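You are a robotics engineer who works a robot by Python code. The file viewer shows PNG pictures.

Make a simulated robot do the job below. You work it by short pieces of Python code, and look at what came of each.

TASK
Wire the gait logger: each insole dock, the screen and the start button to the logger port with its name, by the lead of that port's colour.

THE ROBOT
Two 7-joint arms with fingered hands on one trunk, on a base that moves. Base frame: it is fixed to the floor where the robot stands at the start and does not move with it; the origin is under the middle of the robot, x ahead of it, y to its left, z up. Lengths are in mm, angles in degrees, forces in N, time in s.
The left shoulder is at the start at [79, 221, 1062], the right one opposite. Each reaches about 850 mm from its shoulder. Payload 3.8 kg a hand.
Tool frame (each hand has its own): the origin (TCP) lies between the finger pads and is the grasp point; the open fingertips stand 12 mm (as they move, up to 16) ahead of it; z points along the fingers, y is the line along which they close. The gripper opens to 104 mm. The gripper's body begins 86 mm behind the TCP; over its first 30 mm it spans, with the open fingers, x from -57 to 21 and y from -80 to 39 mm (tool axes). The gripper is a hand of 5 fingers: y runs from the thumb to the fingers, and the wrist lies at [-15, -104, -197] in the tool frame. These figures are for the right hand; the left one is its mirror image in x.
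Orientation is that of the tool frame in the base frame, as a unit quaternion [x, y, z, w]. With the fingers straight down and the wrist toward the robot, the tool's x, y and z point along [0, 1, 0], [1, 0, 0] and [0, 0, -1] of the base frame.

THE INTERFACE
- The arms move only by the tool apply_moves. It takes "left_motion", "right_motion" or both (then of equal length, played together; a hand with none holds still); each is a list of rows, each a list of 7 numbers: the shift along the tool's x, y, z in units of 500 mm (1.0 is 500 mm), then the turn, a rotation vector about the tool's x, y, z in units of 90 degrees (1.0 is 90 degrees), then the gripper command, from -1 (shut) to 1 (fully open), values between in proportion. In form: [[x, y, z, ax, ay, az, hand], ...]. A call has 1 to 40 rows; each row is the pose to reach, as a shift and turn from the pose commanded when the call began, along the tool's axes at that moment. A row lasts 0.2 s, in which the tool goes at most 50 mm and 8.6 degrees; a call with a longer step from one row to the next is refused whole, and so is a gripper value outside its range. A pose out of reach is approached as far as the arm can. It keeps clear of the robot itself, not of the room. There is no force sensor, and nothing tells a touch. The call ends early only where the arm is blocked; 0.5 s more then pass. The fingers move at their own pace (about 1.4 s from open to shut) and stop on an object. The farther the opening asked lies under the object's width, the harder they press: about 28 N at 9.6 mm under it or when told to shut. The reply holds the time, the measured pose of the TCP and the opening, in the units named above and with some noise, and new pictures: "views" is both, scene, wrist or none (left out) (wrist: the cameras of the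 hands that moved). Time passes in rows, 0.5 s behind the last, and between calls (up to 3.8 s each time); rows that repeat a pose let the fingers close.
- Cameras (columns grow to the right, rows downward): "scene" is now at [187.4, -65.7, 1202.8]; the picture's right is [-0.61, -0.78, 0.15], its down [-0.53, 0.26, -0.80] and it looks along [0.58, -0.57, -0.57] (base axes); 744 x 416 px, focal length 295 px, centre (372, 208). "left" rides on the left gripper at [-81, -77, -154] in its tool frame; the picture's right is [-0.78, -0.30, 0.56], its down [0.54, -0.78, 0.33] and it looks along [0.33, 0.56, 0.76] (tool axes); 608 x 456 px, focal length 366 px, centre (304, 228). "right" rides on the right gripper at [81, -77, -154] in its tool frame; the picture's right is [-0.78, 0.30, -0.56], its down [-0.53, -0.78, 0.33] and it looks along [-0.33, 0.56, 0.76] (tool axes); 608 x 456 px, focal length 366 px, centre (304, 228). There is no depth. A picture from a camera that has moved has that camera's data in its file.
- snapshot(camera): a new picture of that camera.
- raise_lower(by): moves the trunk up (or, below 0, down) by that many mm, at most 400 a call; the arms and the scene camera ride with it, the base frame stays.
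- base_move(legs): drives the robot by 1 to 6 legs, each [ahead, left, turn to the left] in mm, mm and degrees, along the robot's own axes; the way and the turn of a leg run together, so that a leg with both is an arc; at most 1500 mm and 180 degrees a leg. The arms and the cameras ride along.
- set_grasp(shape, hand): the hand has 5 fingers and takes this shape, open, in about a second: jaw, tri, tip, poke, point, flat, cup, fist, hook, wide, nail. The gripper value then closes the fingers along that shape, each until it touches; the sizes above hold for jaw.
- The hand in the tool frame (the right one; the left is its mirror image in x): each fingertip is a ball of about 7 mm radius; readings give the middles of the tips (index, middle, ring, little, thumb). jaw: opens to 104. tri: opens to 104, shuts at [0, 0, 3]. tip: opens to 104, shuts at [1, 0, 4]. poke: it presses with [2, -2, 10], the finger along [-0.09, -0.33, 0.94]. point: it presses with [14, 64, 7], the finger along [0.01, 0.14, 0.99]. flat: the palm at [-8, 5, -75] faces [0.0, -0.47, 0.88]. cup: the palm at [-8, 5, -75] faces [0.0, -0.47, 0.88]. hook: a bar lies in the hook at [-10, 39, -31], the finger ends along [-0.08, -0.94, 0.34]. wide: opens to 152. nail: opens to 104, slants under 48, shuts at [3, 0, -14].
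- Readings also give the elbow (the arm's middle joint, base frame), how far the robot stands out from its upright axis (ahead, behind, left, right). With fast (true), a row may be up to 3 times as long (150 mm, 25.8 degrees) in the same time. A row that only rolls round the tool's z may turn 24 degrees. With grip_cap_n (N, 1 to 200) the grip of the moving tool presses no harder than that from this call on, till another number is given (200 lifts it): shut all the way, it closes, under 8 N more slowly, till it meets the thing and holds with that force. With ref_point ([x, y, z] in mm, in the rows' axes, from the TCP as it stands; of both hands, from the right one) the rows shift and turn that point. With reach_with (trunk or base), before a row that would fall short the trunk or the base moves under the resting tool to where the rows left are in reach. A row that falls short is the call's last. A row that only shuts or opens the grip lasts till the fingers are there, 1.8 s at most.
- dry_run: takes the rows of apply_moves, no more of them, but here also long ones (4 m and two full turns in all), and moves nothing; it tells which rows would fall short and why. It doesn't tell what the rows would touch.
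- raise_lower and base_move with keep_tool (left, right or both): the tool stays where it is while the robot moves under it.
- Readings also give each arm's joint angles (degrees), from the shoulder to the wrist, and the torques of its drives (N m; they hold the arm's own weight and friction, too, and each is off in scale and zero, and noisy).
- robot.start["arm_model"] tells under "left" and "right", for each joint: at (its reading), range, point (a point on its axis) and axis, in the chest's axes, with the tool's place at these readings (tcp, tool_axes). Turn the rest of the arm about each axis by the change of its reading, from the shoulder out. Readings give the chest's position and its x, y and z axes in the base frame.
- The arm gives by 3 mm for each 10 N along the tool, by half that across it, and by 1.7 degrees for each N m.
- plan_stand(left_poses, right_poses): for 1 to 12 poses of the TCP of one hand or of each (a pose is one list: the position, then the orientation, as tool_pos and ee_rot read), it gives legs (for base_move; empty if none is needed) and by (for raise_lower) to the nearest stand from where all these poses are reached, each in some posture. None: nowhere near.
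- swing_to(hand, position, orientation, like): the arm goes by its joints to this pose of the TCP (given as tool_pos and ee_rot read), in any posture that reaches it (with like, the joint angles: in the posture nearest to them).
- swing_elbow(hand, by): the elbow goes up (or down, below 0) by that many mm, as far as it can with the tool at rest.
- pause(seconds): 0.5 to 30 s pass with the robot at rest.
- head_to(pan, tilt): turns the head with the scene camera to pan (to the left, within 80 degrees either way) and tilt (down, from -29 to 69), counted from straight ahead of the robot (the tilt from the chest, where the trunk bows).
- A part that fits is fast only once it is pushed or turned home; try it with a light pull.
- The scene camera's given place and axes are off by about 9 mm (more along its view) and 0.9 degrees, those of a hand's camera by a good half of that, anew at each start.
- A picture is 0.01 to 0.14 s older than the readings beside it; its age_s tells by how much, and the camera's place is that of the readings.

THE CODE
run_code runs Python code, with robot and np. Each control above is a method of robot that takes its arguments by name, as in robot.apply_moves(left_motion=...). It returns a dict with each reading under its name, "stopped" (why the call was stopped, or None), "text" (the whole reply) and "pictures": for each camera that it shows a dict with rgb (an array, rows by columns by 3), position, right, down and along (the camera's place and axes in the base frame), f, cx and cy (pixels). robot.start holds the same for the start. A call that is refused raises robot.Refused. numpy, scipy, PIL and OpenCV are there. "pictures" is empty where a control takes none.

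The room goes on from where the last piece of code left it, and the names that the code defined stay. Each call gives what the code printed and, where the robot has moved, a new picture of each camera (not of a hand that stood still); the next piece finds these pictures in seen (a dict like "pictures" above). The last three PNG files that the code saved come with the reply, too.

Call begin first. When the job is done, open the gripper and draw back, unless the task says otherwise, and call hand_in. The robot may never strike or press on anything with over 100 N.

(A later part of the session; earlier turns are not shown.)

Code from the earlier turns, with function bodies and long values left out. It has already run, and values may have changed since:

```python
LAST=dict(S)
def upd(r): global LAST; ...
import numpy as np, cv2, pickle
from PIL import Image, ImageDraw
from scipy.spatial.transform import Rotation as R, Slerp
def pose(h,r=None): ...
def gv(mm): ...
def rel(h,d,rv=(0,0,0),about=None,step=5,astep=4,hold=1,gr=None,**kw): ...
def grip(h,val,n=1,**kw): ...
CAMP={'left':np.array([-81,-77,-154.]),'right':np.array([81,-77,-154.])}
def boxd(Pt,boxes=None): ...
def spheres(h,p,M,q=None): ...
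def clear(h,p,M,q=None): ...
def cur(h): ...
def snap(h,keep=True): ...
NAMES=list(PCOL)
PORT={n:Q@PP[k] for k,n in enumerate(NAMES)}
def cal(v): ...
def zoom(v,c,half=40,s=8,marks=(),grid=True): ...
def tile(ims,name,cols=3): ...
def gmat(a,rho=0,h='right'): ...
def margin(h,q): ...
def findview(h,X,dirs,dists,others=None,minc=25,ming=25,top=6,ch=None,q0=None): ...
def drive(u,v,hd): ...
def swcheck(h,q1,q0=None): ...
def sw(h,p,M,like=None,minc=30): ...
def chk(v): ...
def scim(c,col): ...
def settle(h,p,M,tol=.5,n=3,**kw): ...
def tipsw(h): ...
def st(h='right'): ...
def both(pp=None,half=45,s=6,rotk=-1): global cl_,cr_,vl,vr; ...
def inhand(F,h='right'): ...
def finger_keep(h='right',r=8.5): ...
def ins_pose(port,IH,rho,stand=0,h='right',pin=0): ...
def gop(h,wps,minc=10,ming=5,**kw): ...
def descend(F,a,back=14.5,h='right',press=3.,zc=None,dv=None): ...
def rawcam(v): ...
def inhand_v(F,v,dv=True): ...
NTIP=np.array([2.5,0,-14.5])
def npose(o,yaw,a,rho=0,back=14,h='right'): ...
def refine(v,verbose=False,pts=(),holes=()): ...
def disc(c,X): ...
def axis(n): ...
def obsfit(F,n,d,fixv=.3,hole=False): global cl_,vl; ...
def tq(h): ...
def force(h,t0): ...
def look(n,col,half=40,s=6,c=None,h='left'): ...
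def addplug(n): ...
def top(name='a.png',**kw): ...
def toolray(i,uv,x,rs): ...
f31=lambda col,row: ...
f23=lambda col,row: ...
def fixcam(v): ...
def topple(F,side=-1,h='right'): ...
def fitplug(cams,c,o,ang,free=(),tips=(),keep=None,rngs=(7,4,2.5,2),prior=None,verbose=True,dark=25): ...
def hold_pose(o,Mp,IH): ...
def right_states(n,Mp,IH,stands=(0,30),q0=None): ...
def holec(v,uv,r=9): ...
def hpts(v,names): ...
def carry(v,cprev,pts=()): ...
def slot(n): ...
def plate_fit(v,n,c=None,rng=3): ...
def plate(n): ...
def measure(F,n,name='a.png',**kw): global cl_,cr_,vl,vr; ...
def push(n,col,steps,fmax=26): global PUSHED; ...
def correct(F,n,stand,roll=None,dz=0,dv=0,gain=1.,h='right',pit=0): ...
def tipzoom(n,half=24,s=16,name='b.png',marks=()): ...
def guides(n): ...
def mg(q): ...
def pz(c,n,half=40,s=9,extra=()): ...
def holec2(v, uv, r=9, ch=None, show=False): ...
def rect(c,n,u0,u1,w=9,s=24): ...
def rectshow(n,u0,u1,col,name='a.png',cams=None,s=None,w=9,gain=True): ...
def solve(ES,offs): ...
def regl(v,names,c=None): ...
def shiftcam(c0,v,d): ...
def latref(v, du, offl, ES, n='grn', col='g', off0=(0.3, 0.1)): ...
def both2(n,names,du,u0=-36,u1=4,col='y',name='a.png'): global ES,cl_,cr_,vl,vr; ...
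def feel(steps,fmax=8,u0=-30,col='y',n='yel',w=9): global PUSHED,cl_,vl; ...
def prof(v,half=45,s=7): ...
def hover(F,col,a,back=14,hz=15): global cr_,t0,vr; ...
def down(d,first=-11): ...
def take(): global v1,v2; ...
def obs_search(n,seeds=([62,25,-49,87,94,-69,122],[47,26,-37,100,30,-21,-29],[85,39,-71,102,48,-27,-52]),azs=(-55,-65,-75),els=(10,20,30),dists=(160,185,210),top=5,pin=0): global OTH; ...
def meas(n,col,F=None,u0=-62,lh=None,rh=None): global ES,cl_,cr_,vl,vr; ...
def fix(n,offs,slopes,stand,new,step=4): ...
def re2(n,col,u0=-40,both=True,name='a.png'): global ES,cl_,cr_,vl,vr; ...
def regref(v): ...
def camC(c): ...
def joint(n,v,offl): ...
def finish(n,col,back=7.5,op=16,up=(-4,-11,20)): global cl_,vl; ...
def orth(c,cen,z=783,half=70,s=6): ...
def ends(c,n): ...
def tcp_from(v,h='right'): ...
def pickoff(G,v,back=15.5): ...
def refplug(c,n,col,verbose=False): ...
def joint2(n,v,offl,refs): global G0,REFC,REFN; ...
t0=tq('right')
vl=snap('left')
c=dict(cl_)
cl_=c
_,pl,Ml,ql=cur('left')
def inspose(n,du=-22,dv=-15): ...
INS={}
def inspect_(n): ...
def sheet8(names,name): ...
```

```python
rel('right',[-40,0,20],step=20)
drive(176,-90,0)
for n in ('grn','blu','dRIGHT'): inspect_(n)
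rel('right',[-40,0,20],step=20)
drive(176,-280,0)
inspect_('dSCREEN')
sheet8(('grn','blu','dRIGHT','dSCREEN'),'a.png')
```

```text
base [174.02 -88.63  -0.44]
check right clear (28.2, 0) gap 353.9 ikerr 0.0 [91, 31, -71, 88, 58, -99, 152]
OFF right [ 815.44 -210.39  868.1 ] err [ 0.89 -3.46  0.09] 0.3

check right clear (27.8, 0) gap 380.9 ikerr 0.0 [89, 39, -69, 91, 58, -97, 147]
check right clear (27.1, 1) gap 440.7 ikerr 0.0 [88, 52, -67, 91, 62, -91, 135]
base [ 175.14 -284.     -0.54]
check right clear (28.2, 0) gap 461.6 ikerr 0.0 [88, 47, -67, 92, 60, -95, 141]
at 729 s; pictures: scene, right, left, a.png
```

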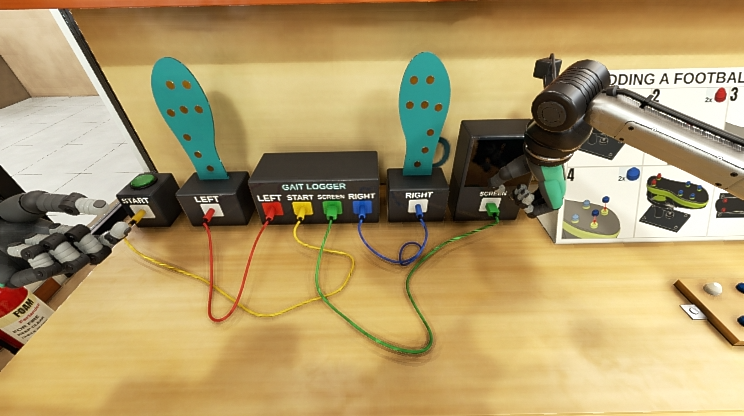

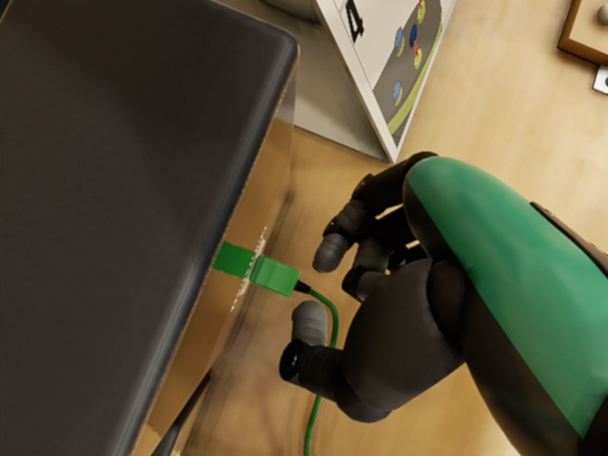

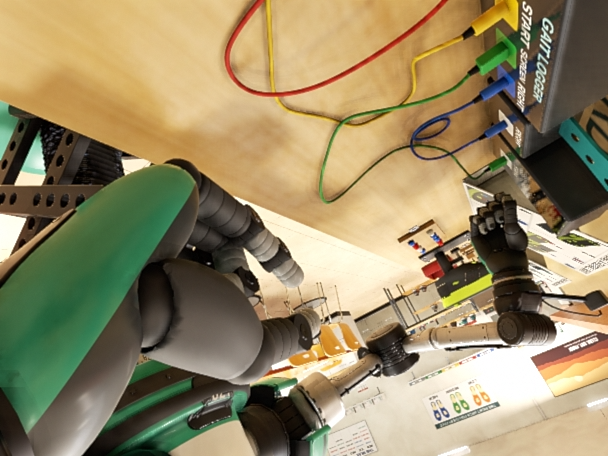

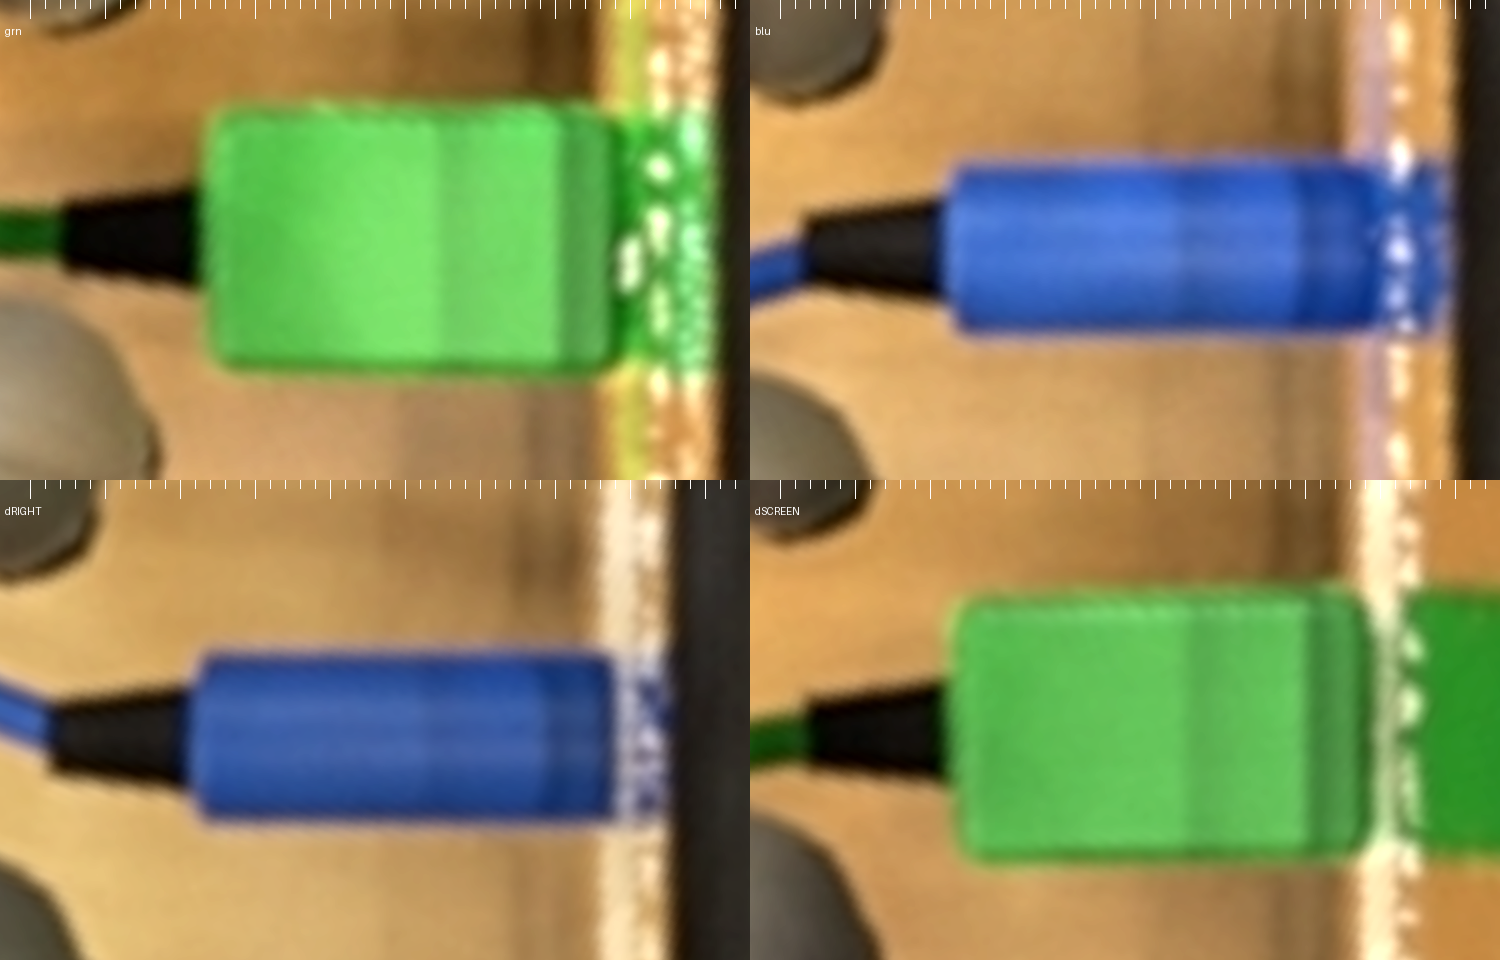

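```python
def repress(n,rho,a=22,op=7,fmax=12):
    global t0
    IH_=(NTIP+gmat(a).T@np.array([15,0,-0.5]),gmat(a).T)
    pi_,Mi=ins_pose(PORT[n],IH_,rho,26,pin=0)
    upv=np.array([0,-np.sin(np.radians(rho)),np.cos(np.radians(rho))])
    grip('right',gv(11),n=1,grip_cap_n=5)
    gop('right',[(pi_+upv*24,Mi)],minc=3,step=15,hold=3)
    t0=tq('right')
    rel('right',-upv*24,step=6,hold=2); st(); print(force('right',t0))
    grip('right',gv(op),n=2); st()
    v=snap('right'); tile([zoom(v,np.array([295,280.]),70,6)],'a.png',cols=1)
repress('dSCREEN',25)
```

```text
check right clear (6.7, 0) gap 451.6 ikerr 0.0 [84, 47, -69, 94, 55, -93, 142]
[ 810.17 -509.13  812.3 ] tips [ 807.85 -526.61  819.6   806.94 -502.9   832.39] tq [20.04, 2.52, 4.69, 2.52, -0.41, 0.01, -0.03] op 11.0
[-2.1  -0.76  1.69]
[ 810.05 -509.39  812.2 ] tips [ 808.79 -525.64  820.43  806.65 -506.24  830.4 ] tq [20.44, 2.09, 4.7, 2.28, -0.4, 0.1, -0.05] op 7.7
at 734 s; pictures: scene, right, a.png
```

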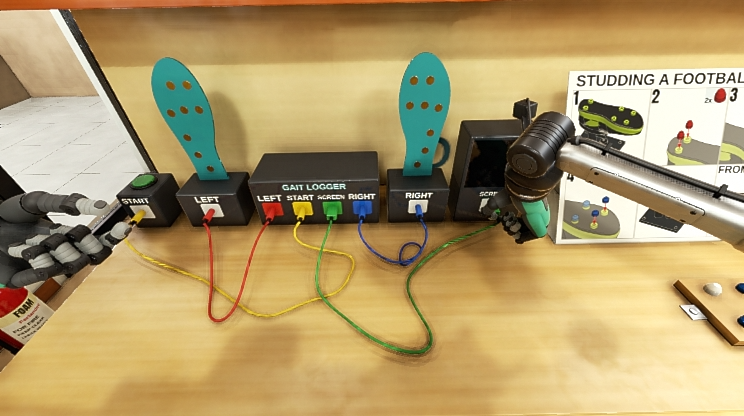

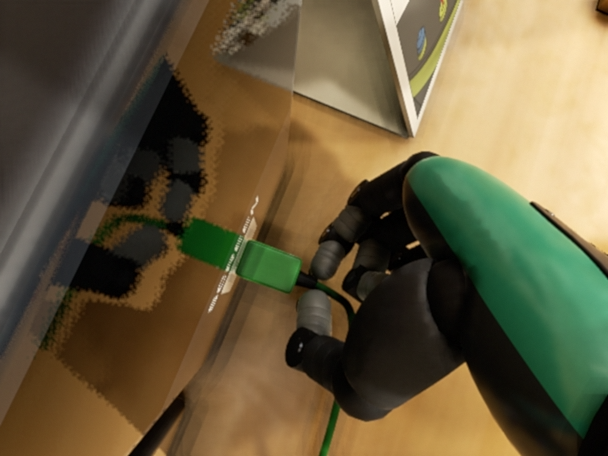

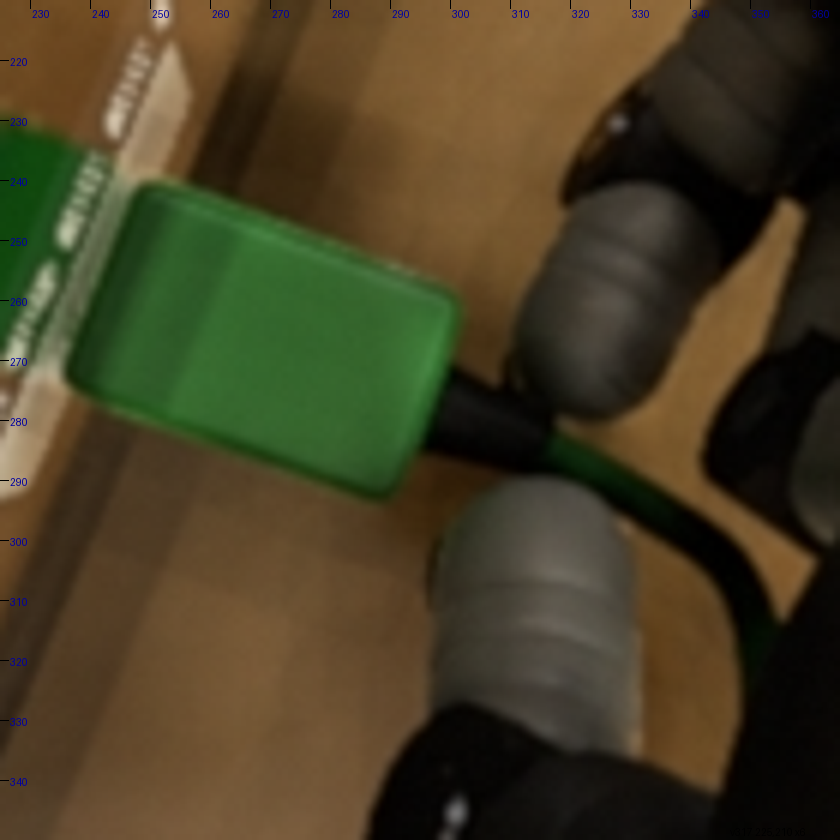

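```python
p,M=pose('right'); Pt,rad=spheres('right',p,M); print((boxd(Pt)-rad).round())
mid=p+M@NTIP; M2=gmat(33,25); p2=mid-M2@NTIP
Pt,rad=spheres('right',p2+[14,0,0],M2); print((boxd(Pt)-rad).round())
rv=R.from_matrix(M2@M.T).as_rotvec(degrees=True); print(rv)
rel('right',[-1,-1,0],rv=rv,about=mid,astep=3,hold=3); st(); print(cur('right')[3])
t0=tq('right')
v=snap('right'); tile([zoom(v,np.array([295,280.]),70,6)],'a.png',cols=1)
```

```text
[-10.  -7.  11.  16.  11.  15.  26.  36.  33.  42.  41.  41.  58.  59.  78.  -2.  30.]
[-10.  -8.  10.  14.   9.   6.  14.  32.  24.  29.  36.  32.  47.  65.  90.  12.  43.]
[ -0.22 -10.02  -4.69]
[ 811.39 -510.19  812.1 ] tips [ 807.45 -526.2   819.96  805.53 -504.55  830.1 ] tq [19.8, 1.81, 4.79, 2.08, -0.5, 0.02, -0.1] op 8.1
[79.8, 48.9, -71.0, 100.1, 45.1, -87.2, 154.9]
at 736 s; pictures: scene, right, a.png
```

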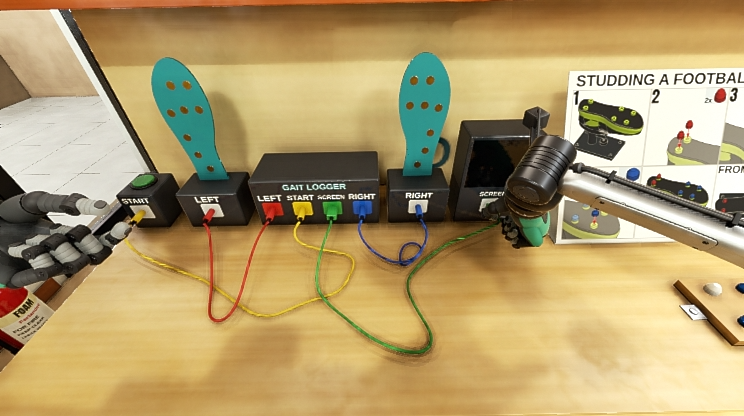

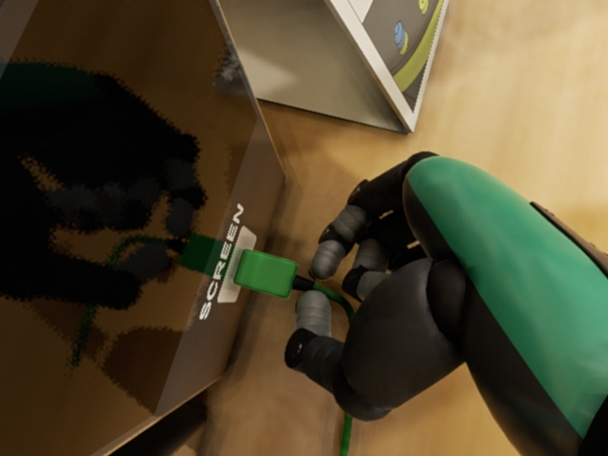

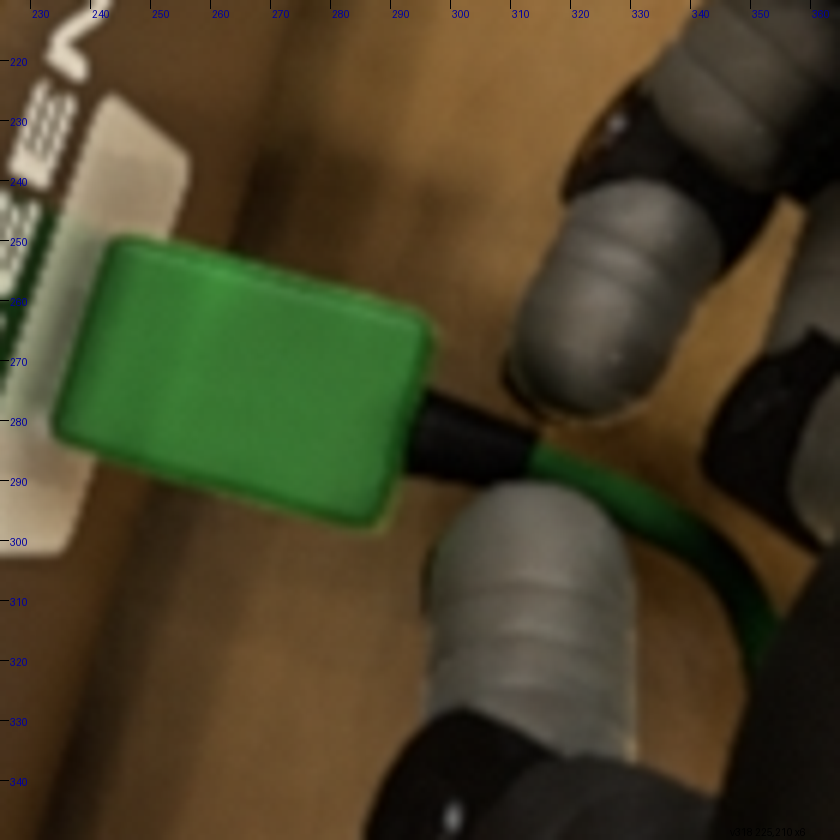

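```python
def presshome(first,rho,fmax=11.5):
    grip('right',gv(7),n=1,grip_cap_n=16)
    S_=np.zeros(3)
    for s_ in [first]+[[1.5,0,0]]*8:
        rel('right',s_,step=2); S_+=s_; f=force('right',t0); print(S_,f.round(1),LAST['right_opening'])
        if np.linalg.norm(f)>fmax: break
    v1=snap('right')
    rel('right',[-S_[0]-1,0,0],step=4); print(force('right',t0))
    grip('right',gv(11.5),n=2)
    upv=np.array([0,-np.sin(np.radians(rho)),np.cos(np.radians(rho))])
    rel('right',upv*24,step=6); rel('right',upv*20+[-5,0,0],step=10)
    return v1
v1=presshome([5,0.6,-0.5],25)
inspect_('dSCREEN')
sheet8(('dSCREEN',),'a.png')
tile([zoom(v1,np.array([295,280.]),70,6)],'b.png',cols=1)
```

```text
[ 5.   0.6 -0.5] [ 1.3 -0.1  0.1] 8.0
[ 6.5  0.6 -0.5] [ 5.9  0.4 -0.7] 8.5
[ 8.   0.6 -0.5] [7.7 0.8 0. ] 7.9
[ 9.5  0.6 -0.5] [14.7  1.6 -1.4] 8.5
[-2.45 -0.89 -0.35]
check right clear (28.2, 0) gap 455.4 ikerr 0.0 [88, 46, -67, 92, 59, -95, 141]
at 745 s; pictures: scene, right, a.png, b.png
```

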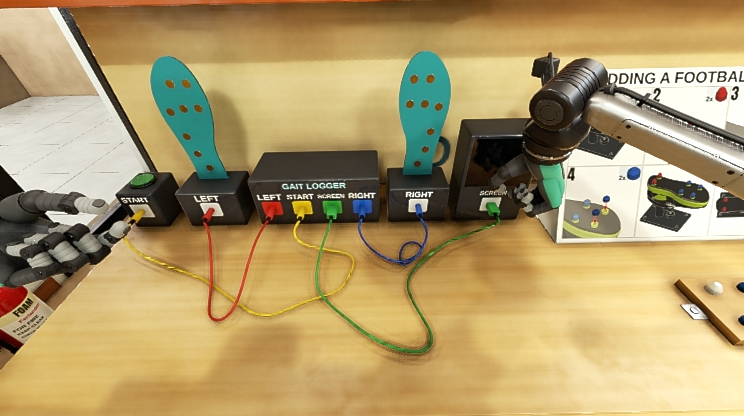

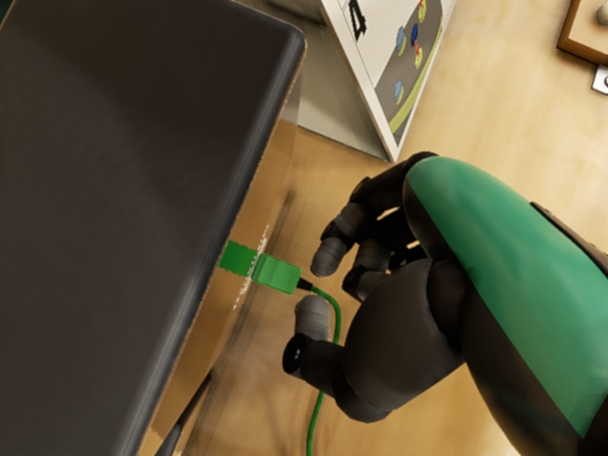

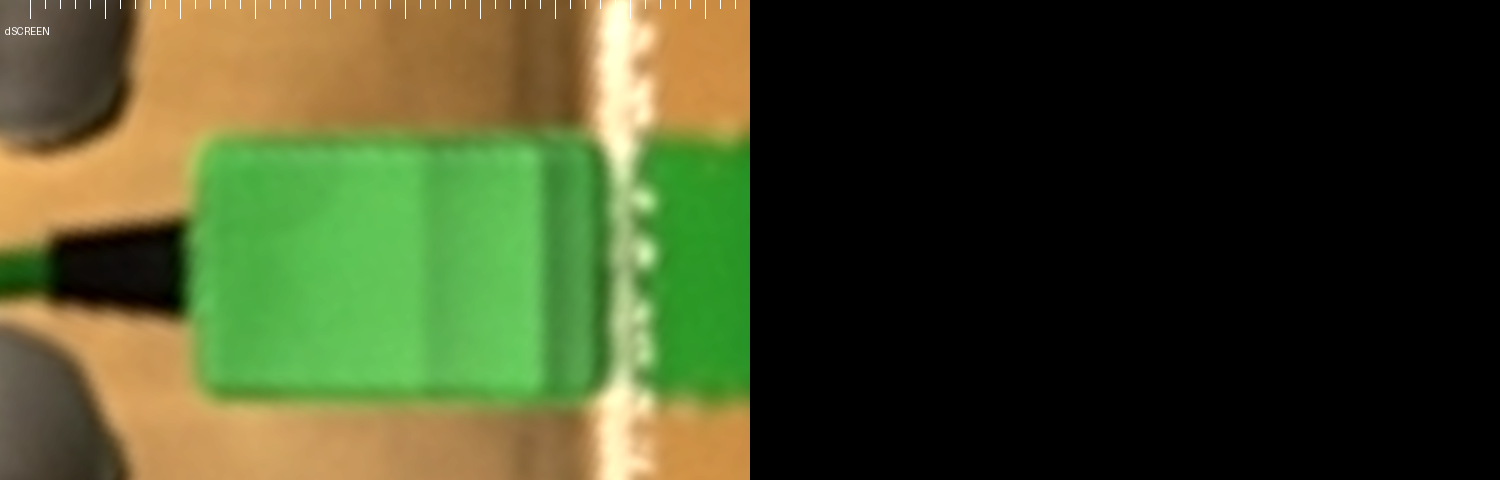

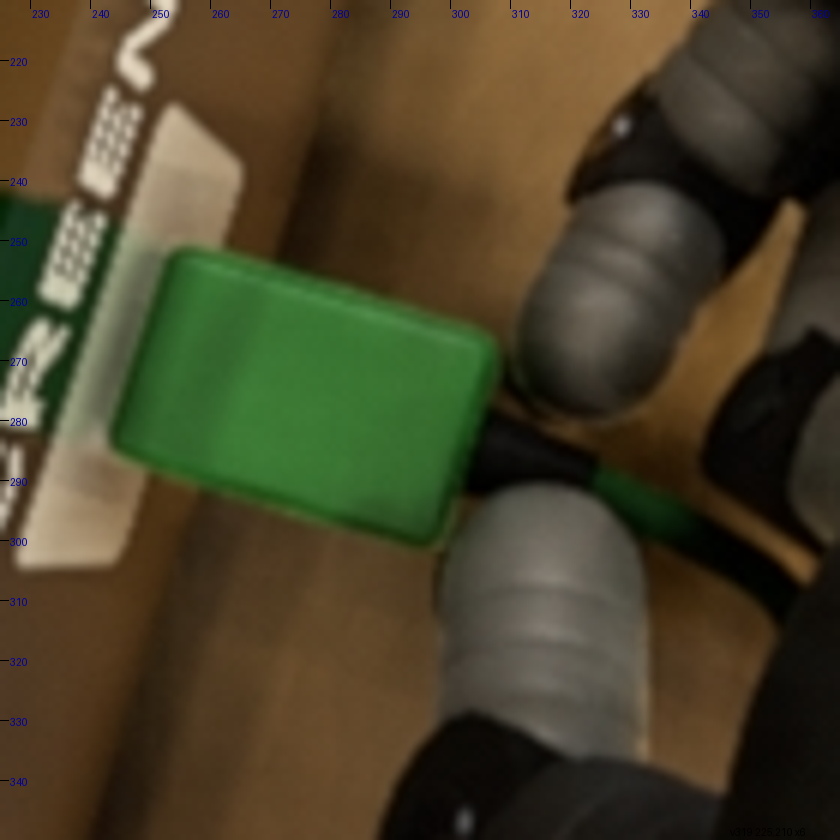

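```python
rel('right',[-50,0,25],step=20)
drive(176,0,0)
p,M=pose('right')
IH_=(NTIP+gmat(23).T@np.array([15,0,-0.5]),gmat(23).T); pi_,Mi=ins_pose(PORT['yel'],IH_,10,26,pin=0)
gop('right',[(pi_+[-20,-10,60],Mi)],minc=10,step=20,astep=5)
print(cur('right')[3])
if LAST['right_joint angles'][5]<-108: upd(robot.swing_elbow(hand='right',by=50)); print(cur('right')[3])
repress('yel',10,a=23,op=6.5)
```

```text
base [179.16   2.63  -0.24]
check right clear (44.2, 0) gap 324.5 ikerr 0.0 [93, 32, -78, 95, 49, -111, 152]
[91.8, 32.0, -75.9, 94.5, 47.7, -111.5, 150.8]
[105.1, 33.2, -92.6, 94.6, 60.2, -103.1, 157.3]
check right clear (7.7, 0) gap 318.1 ikerr 0.0 [102, 30, -94, 88, 57, -99, 156]
[ 810.67 -149.43  811.2 ] tips [ 807.86 -164.76  822.86  806.8  -137.96  829.28] tq [23.07, 0.09, 4.51, 0.71, -0.51, -0.41, -0.04] op 12.7
[-0.4  -0.18  0.82]
[ 810.7  -149.53  811.5 ] tips [ 808.2  -161.01  824.4   807.31 -141.18  829.46] tq [22.19, -0.54, 4.52, 0.49, -0.48, -0.36, -0.05] op 7.9
at 755 s; pictures: scene, right, left, a.png
```

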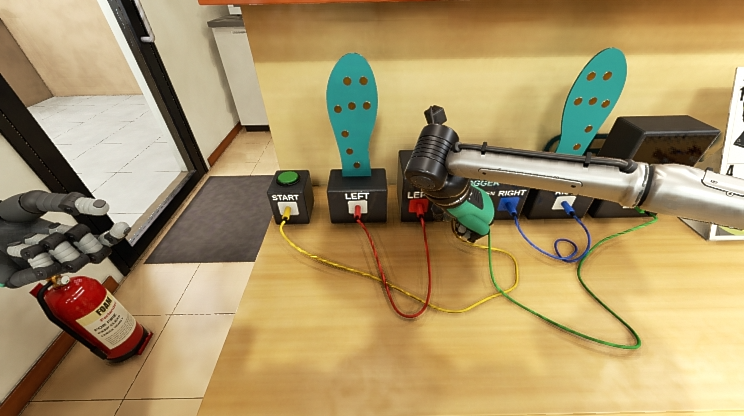

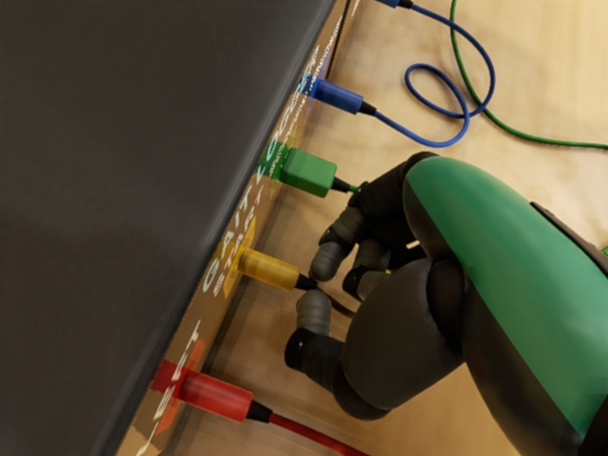

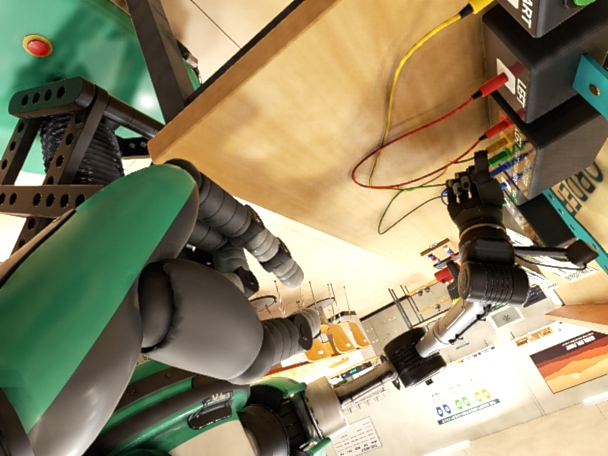

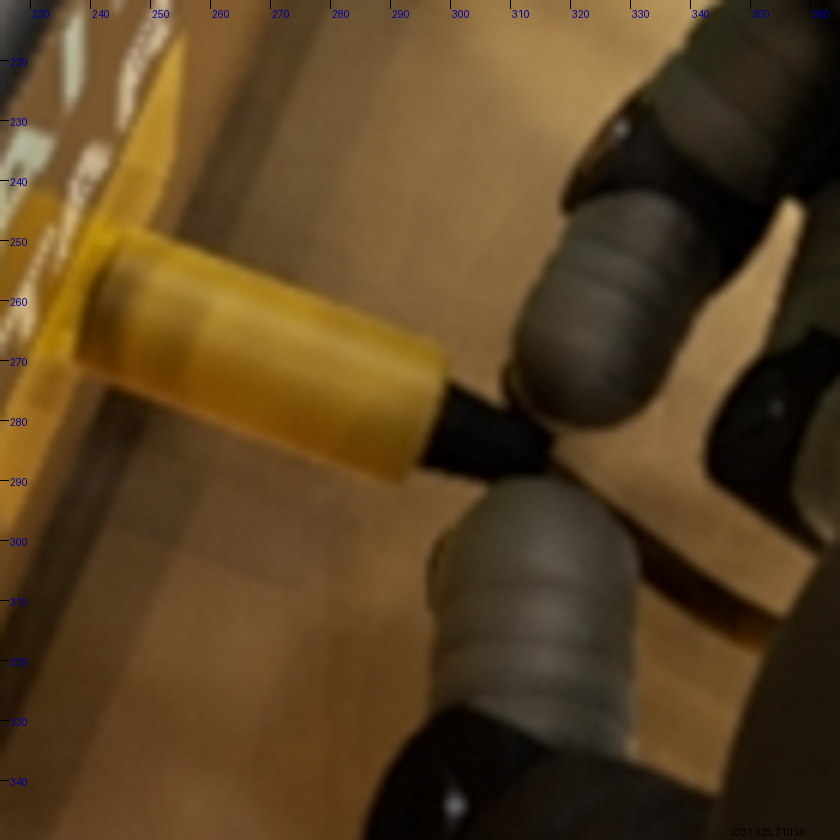

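```python
rel('right',[1,0,-2.2],step=2); st()
v1=presshome([4.5,0,0],10,fmax=11)
for n in ('yel','grn'): inspect_(n)
INS['red']=INS['yel']; INS['blu']=INS['grn']
sheet8(('red','yel','grn','blu'),'a.png')
tile([zoom(v1,np.array([295,280.]),70,6)],'b.png',cols=1)
```

```text
[ 811.41 -150.34  808.7 ] tips [ 808.85 -163.27  820.56  808.75 -142.33  825.6 ] tq [21.59, -0.98, 4.48, -0.02, -0.51, -0.34, -0.06] op 8.1
[4.5 0.  0. ] [ 0.4  0.2 -0.3] 8.4
[6. 0. 0.] [ 1.2 -0.2 -0.5] 8.4
[7.5 0.  0. ] [ 3.3 -0.4 -1.3] 8.5
[9. 0. 0.] [ 4.3 -0.3 -1. ] 8.1
[10.5  0.   0. ] [ 3.  -0.4 -0.4] 8.2
[12.  0.  0.] [ 1.9 -0.8 -0.3] 8.7
[13.5  0.   0. ] [ 3.1 -0.5 -0.5] 8.3
[15.  0.  0.] [ 4.7 -0.  -0.2] 8.3
[16.5  0.   0. ] [ 7.3 -1.  -1.2] 8.6
[-2.16 -0.19 -0.3 ]
check right clear (28.2, 0) gap 342.2 ikerr 0.0 [101, 38, -85, 90, 67, -91, 153]
check right clear (28.2, 0) gap 410.5 ikerr 0.0 [101, 46, -85, 92, 68, -88, 147]
at 771 s; pictures: scene, right, a.png, b.png
```

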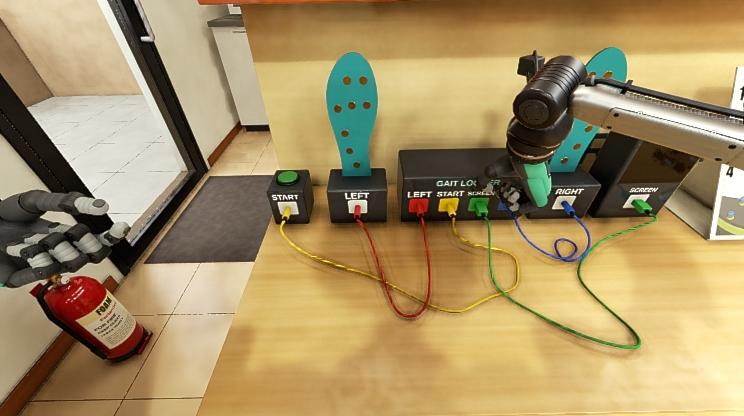

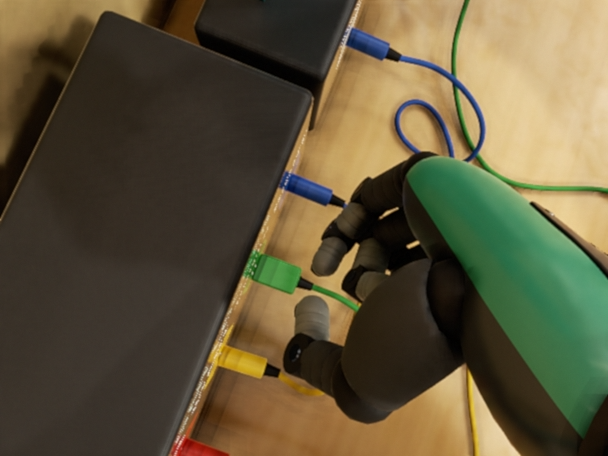

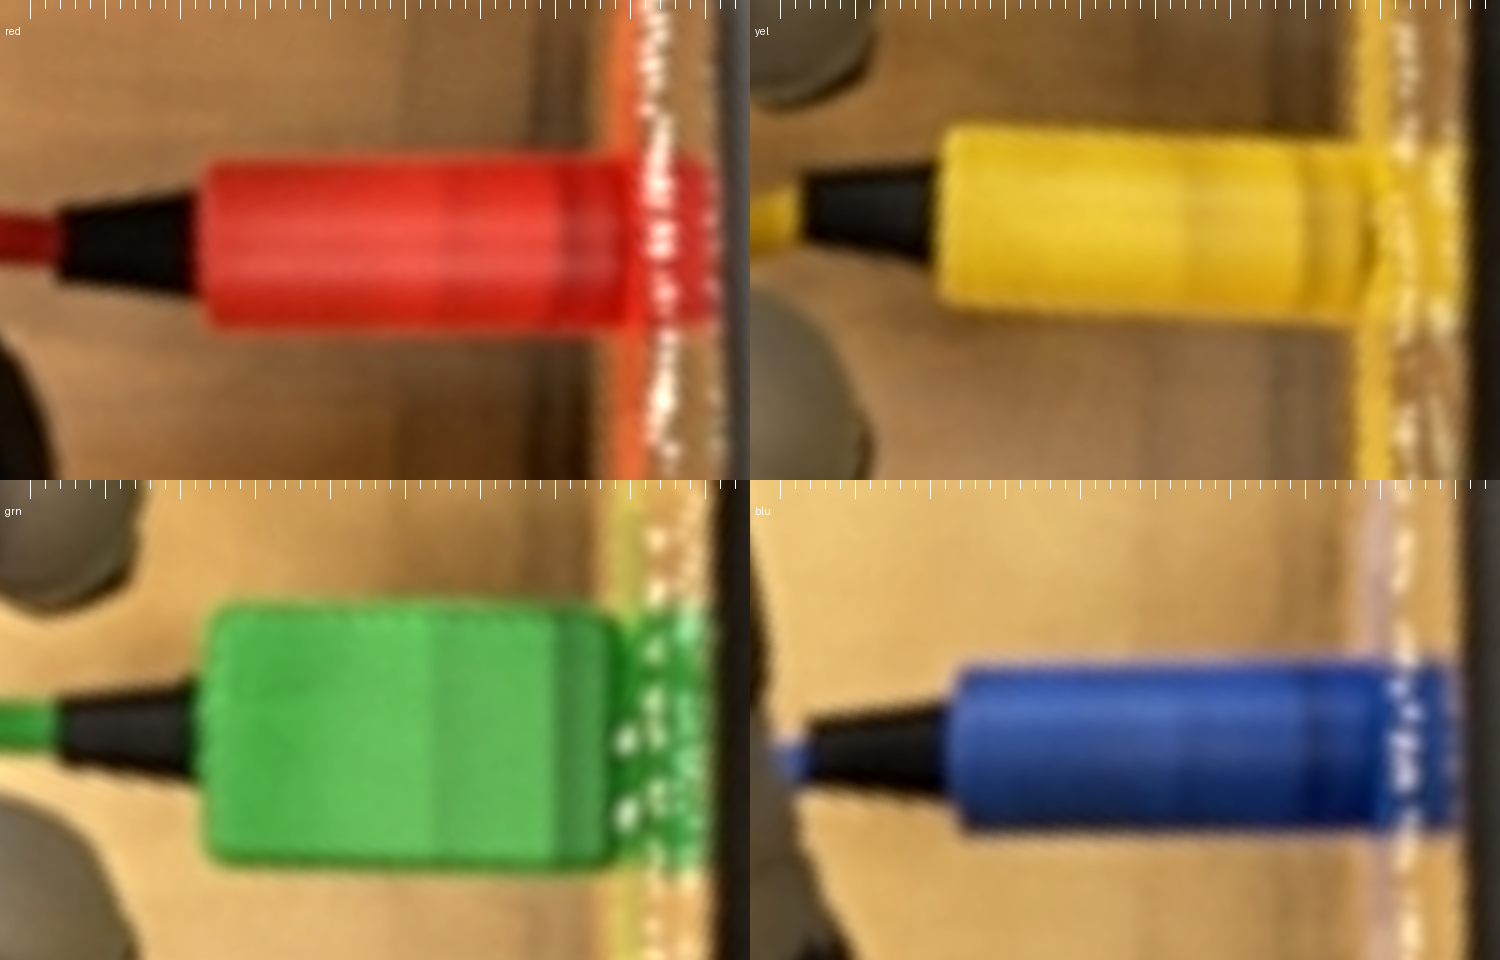

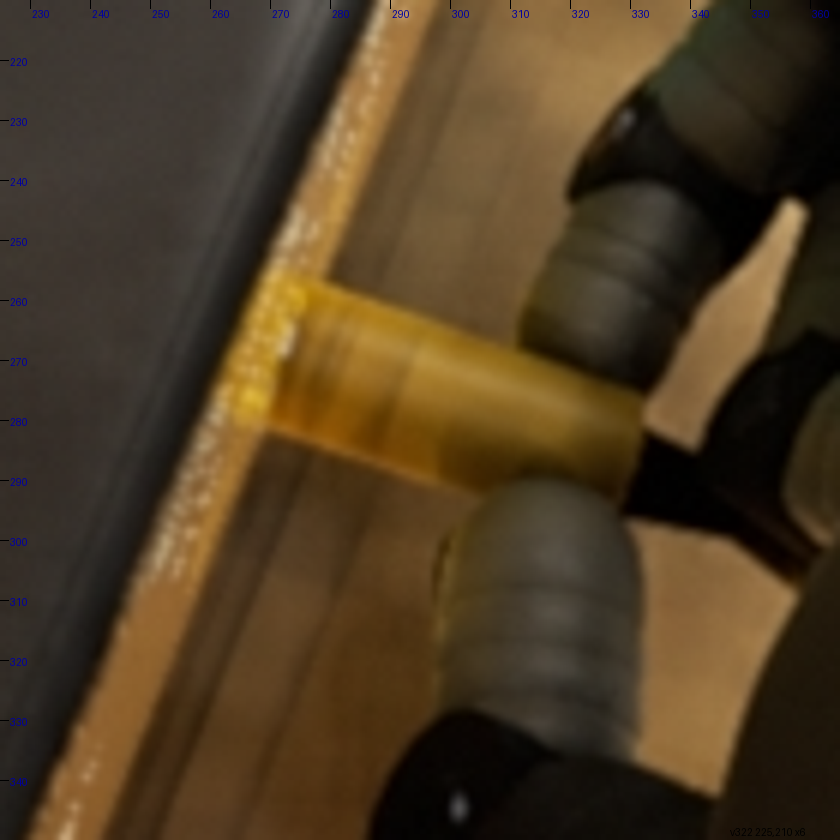

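```python
a=23; rho=6
IH=(NTIP+gmat(a).T@np.array([16.5,0,-1.5]),gmat(a).T); pi_,Mi=ins_pose(PORT['yel'],IH,rho,0.8,pin=0)
grip('right',gv(15),n=1,grip_cap_n=5)
upv=np.array([0,-np.sin(np.radians(rho)),np.cos(np.radians(rho))])
gop('right',[(pi_+upv*50+[-20,0,0],Mi),(pi_+upv*20,Mi)],minc=2,step=12,astep=4,hold=3)
print(cur('right')[3]); st()
vr=snap('right'); c=cal(vr); G=refplug(c,'grn','g',True); Yp=refplug(c,'yel','y',True)
p,M=tcp_from(vr); print('tip mid',p+M@NTIP)
tile([zoom(vr,np.array([305,280.]),100,4)],'a.png',cols=1)
```

```text
check right clear (5.2, 0) gap 308.3 ikerr 0.0 [101, 24, -95, 79, 55, -99, 153]
[101.3, 24.6, -94.9, 79.9, 54.8, -99.4, 152.5]
[ 832.65 -153.47  829.9 ] tips [ 830.94 -170.04  842.27  828.56 -139.27  846.12] tq [23.04, 0.17, 4.41, 0.56, -0.56, -0.38, -0.01] op 14.4
fit g o [ 847.48 -209.96  824.03] ang [-0.02  0.    0.  ] n [24] med 0.18 sd [20.    0.17  0.02  0.3   0.1   0.1 ]
fit y o [ 847.22 -152.55  823.95] ang [ 0.11 -0.    0.  ] n [33] med 0.29 sd [0.32 0.14 0.02 0.29 0.1  0.  ]
tip mid [ 829.89 -155.47  844.31]
at 774 s; pictures: scene, right, a.png
```

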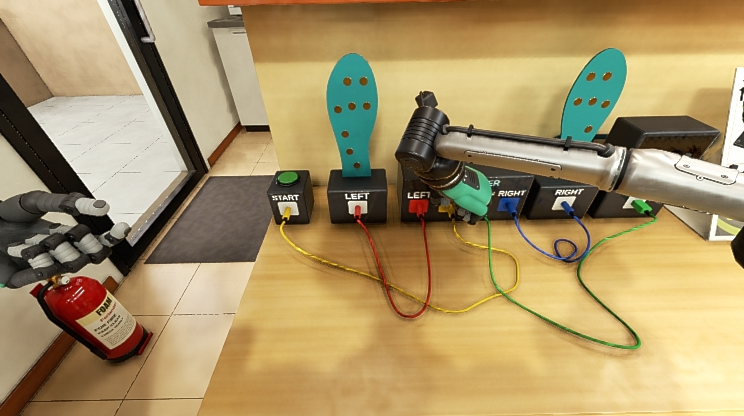

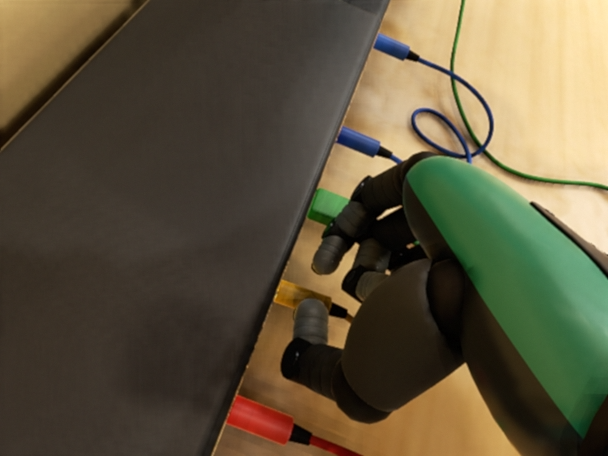

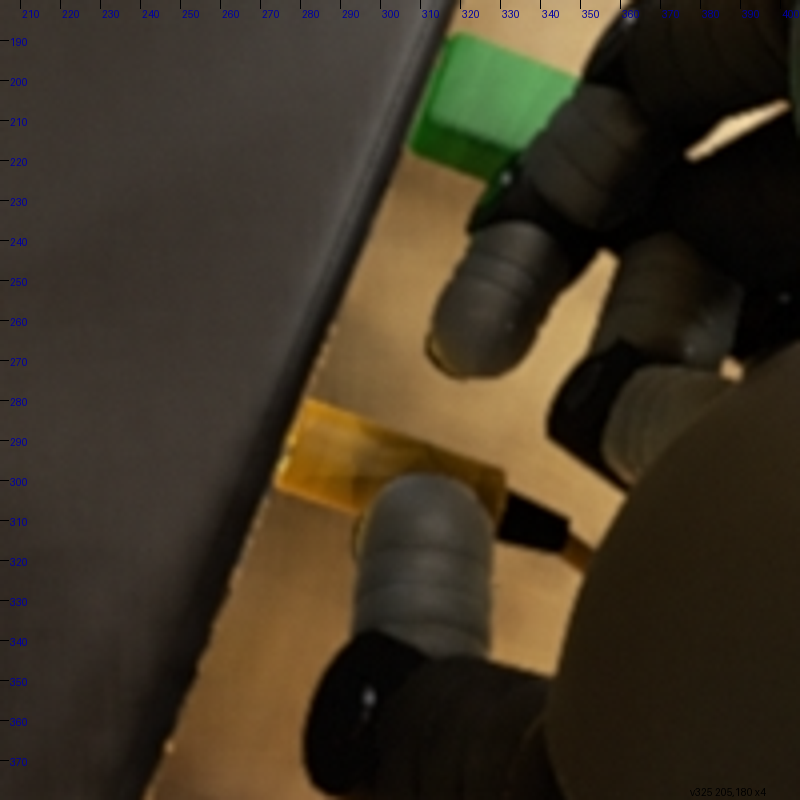

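```python
t0=tq('right')
rel('right',[1.2,2.3,-10],step=4); st(); print(force('right',t0))
rel('right',[0,0.3,-8],step=3); st(); print(force('right',t0))
vr=snap('right'); tile([zoom(vr,np.array([305,280.]),100,4)],'a.png',cols=1)
```

```text
[ 834.04 -151.39  820.8 ] tips [ 832.33 -167.96  833.17  829.95 -137.2   837.02] tq [22.91, 0.29, 4.28, 0.32, -0.56, -0.42, 0.0] op 14.4
[ 0.19 -0.35 -0.33]
[ 833.87 -150.92  811.8 ] tips [ 832.16 -167.49  824.17  829.79 -136.72  828.02] tq [22.88, -1.04, 4.27, -0.17, -0.53, -0.33, -0.08] op 14.4
[ 0.8   0.26 -0.75]
at 776 s; pictures: scene, right, a.png
```

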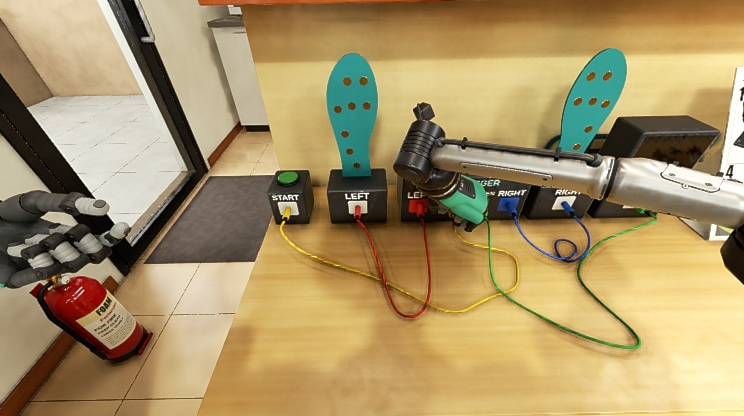

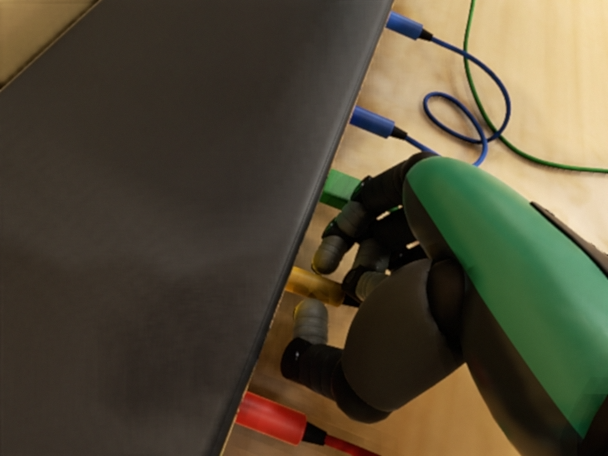

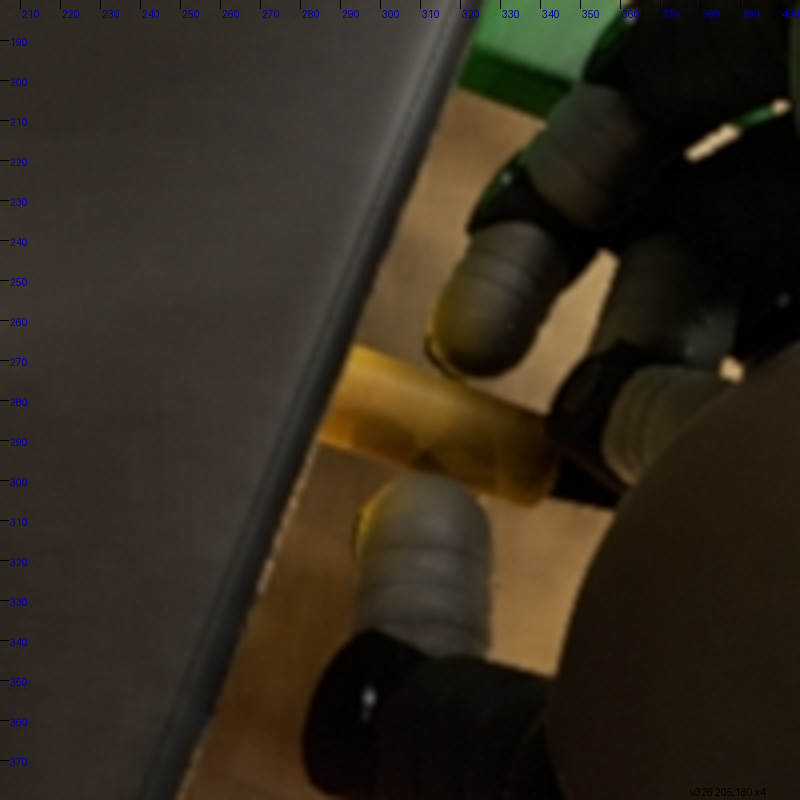

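```python
t0=tq('right')
grip('right',-1,n=2,grip_cap_n=5); grip('right',-1,n=1,grip_cap_n=12); grip('right',-1,n=1,grip_cap_n=22); st(); print(force('right',t0))
S_=0
for k in range(7):
    rel('right',[1.5,0,0.05],step=2); S_+=1.5; f=force('right',t0); print(S_,f.round(1),LAST['right_opening'])
    if f[0]>14: break
for k in range(6):
    rel('right',[-1.5,0,0],step=2); f=force('right',t0); print('ease',f.round(1))
    if f[0]<5.5: break
grip('right',gv(14.5),n=2); st(); print(force('right',t0))
vr=snap('right'); tile([zoom(vr,np.array([305,280.]),100,4)],'a.png',cols=1)
```

```text
[ 833.87 -150.92  812.  ] tips [ 832.59 -161.27  825.53  830.55 -142.23  828.95] tq [23.62, -1.14, 4.41, 0.48, -0.57, -0.22, -0.03] op 6.0
[-0.36  0.69  1.  ]
1.5 [ 3.7  0.4 -0.9] 5.6
3.0 [4.8 0.4 0. ] 5.6
4.5 [7.4 0.4 1.5] 5.6
6.0 [9.7 0.7 0.9] 5.6
7.5 [13.4  1.3  0.4] 5.6
9.0 [16.4  1.8 -0.9] 5.7
ease [12.4  1.6 -0.5]
ease [ 8.1  0.7 -0.4]
ease [4.4 1.6 2. ]
[ 838.  -150.   813.9] tips [ 835.95 -165.5   825.44  834.02 -136.86  831.28] tq [23.44, -0.1, 4.29, 0.38, -0.54, -0.39, -0.04] op 13.6
[-0.77 -0.27  0.93]
at 785 s; pictures: scene, right, a.png
```

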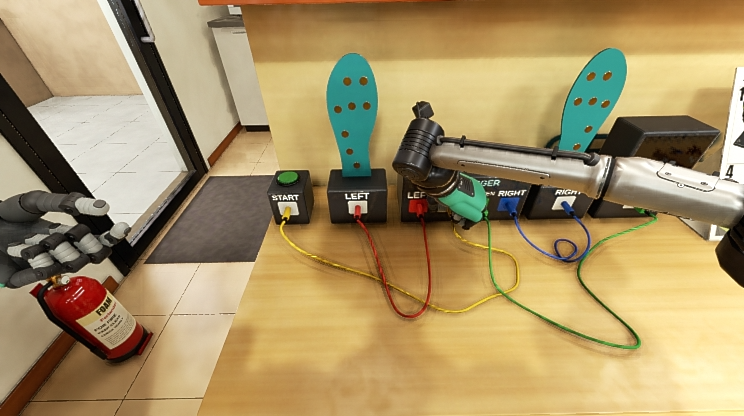

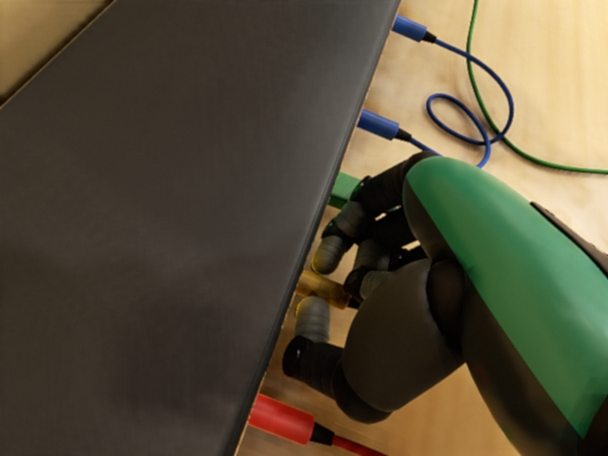

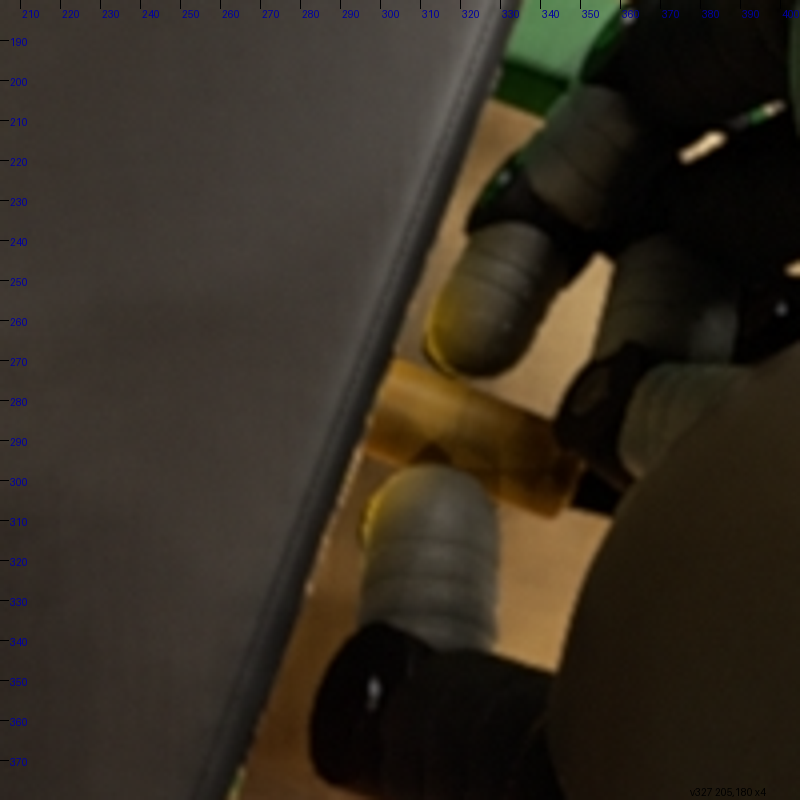

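```python
rel('right',upv*18,step=5); print(force('right',t0))
rel('right',upv*30+[-20,0,0],step=12)
for n in ('yel','grn'): inspect_(n)
INS['red']=INS['yel']; INS['blu']=INS['grn']
sheet8(('red','yel','grn','blu'),'a.png')
```

```text
[-0.63 -0.02  0.72]
check right clear (25.5, 0) gap 337.2 ikerr 0.0 [100, 38, -84, 91, 67, -91, 153]
check right clear (27.8, 0) gap 411.4 ikerr 0.0 [100, 46, -84, 92, 68, -89, 147]
at 790 s; pictures: scene, right, a.png
```

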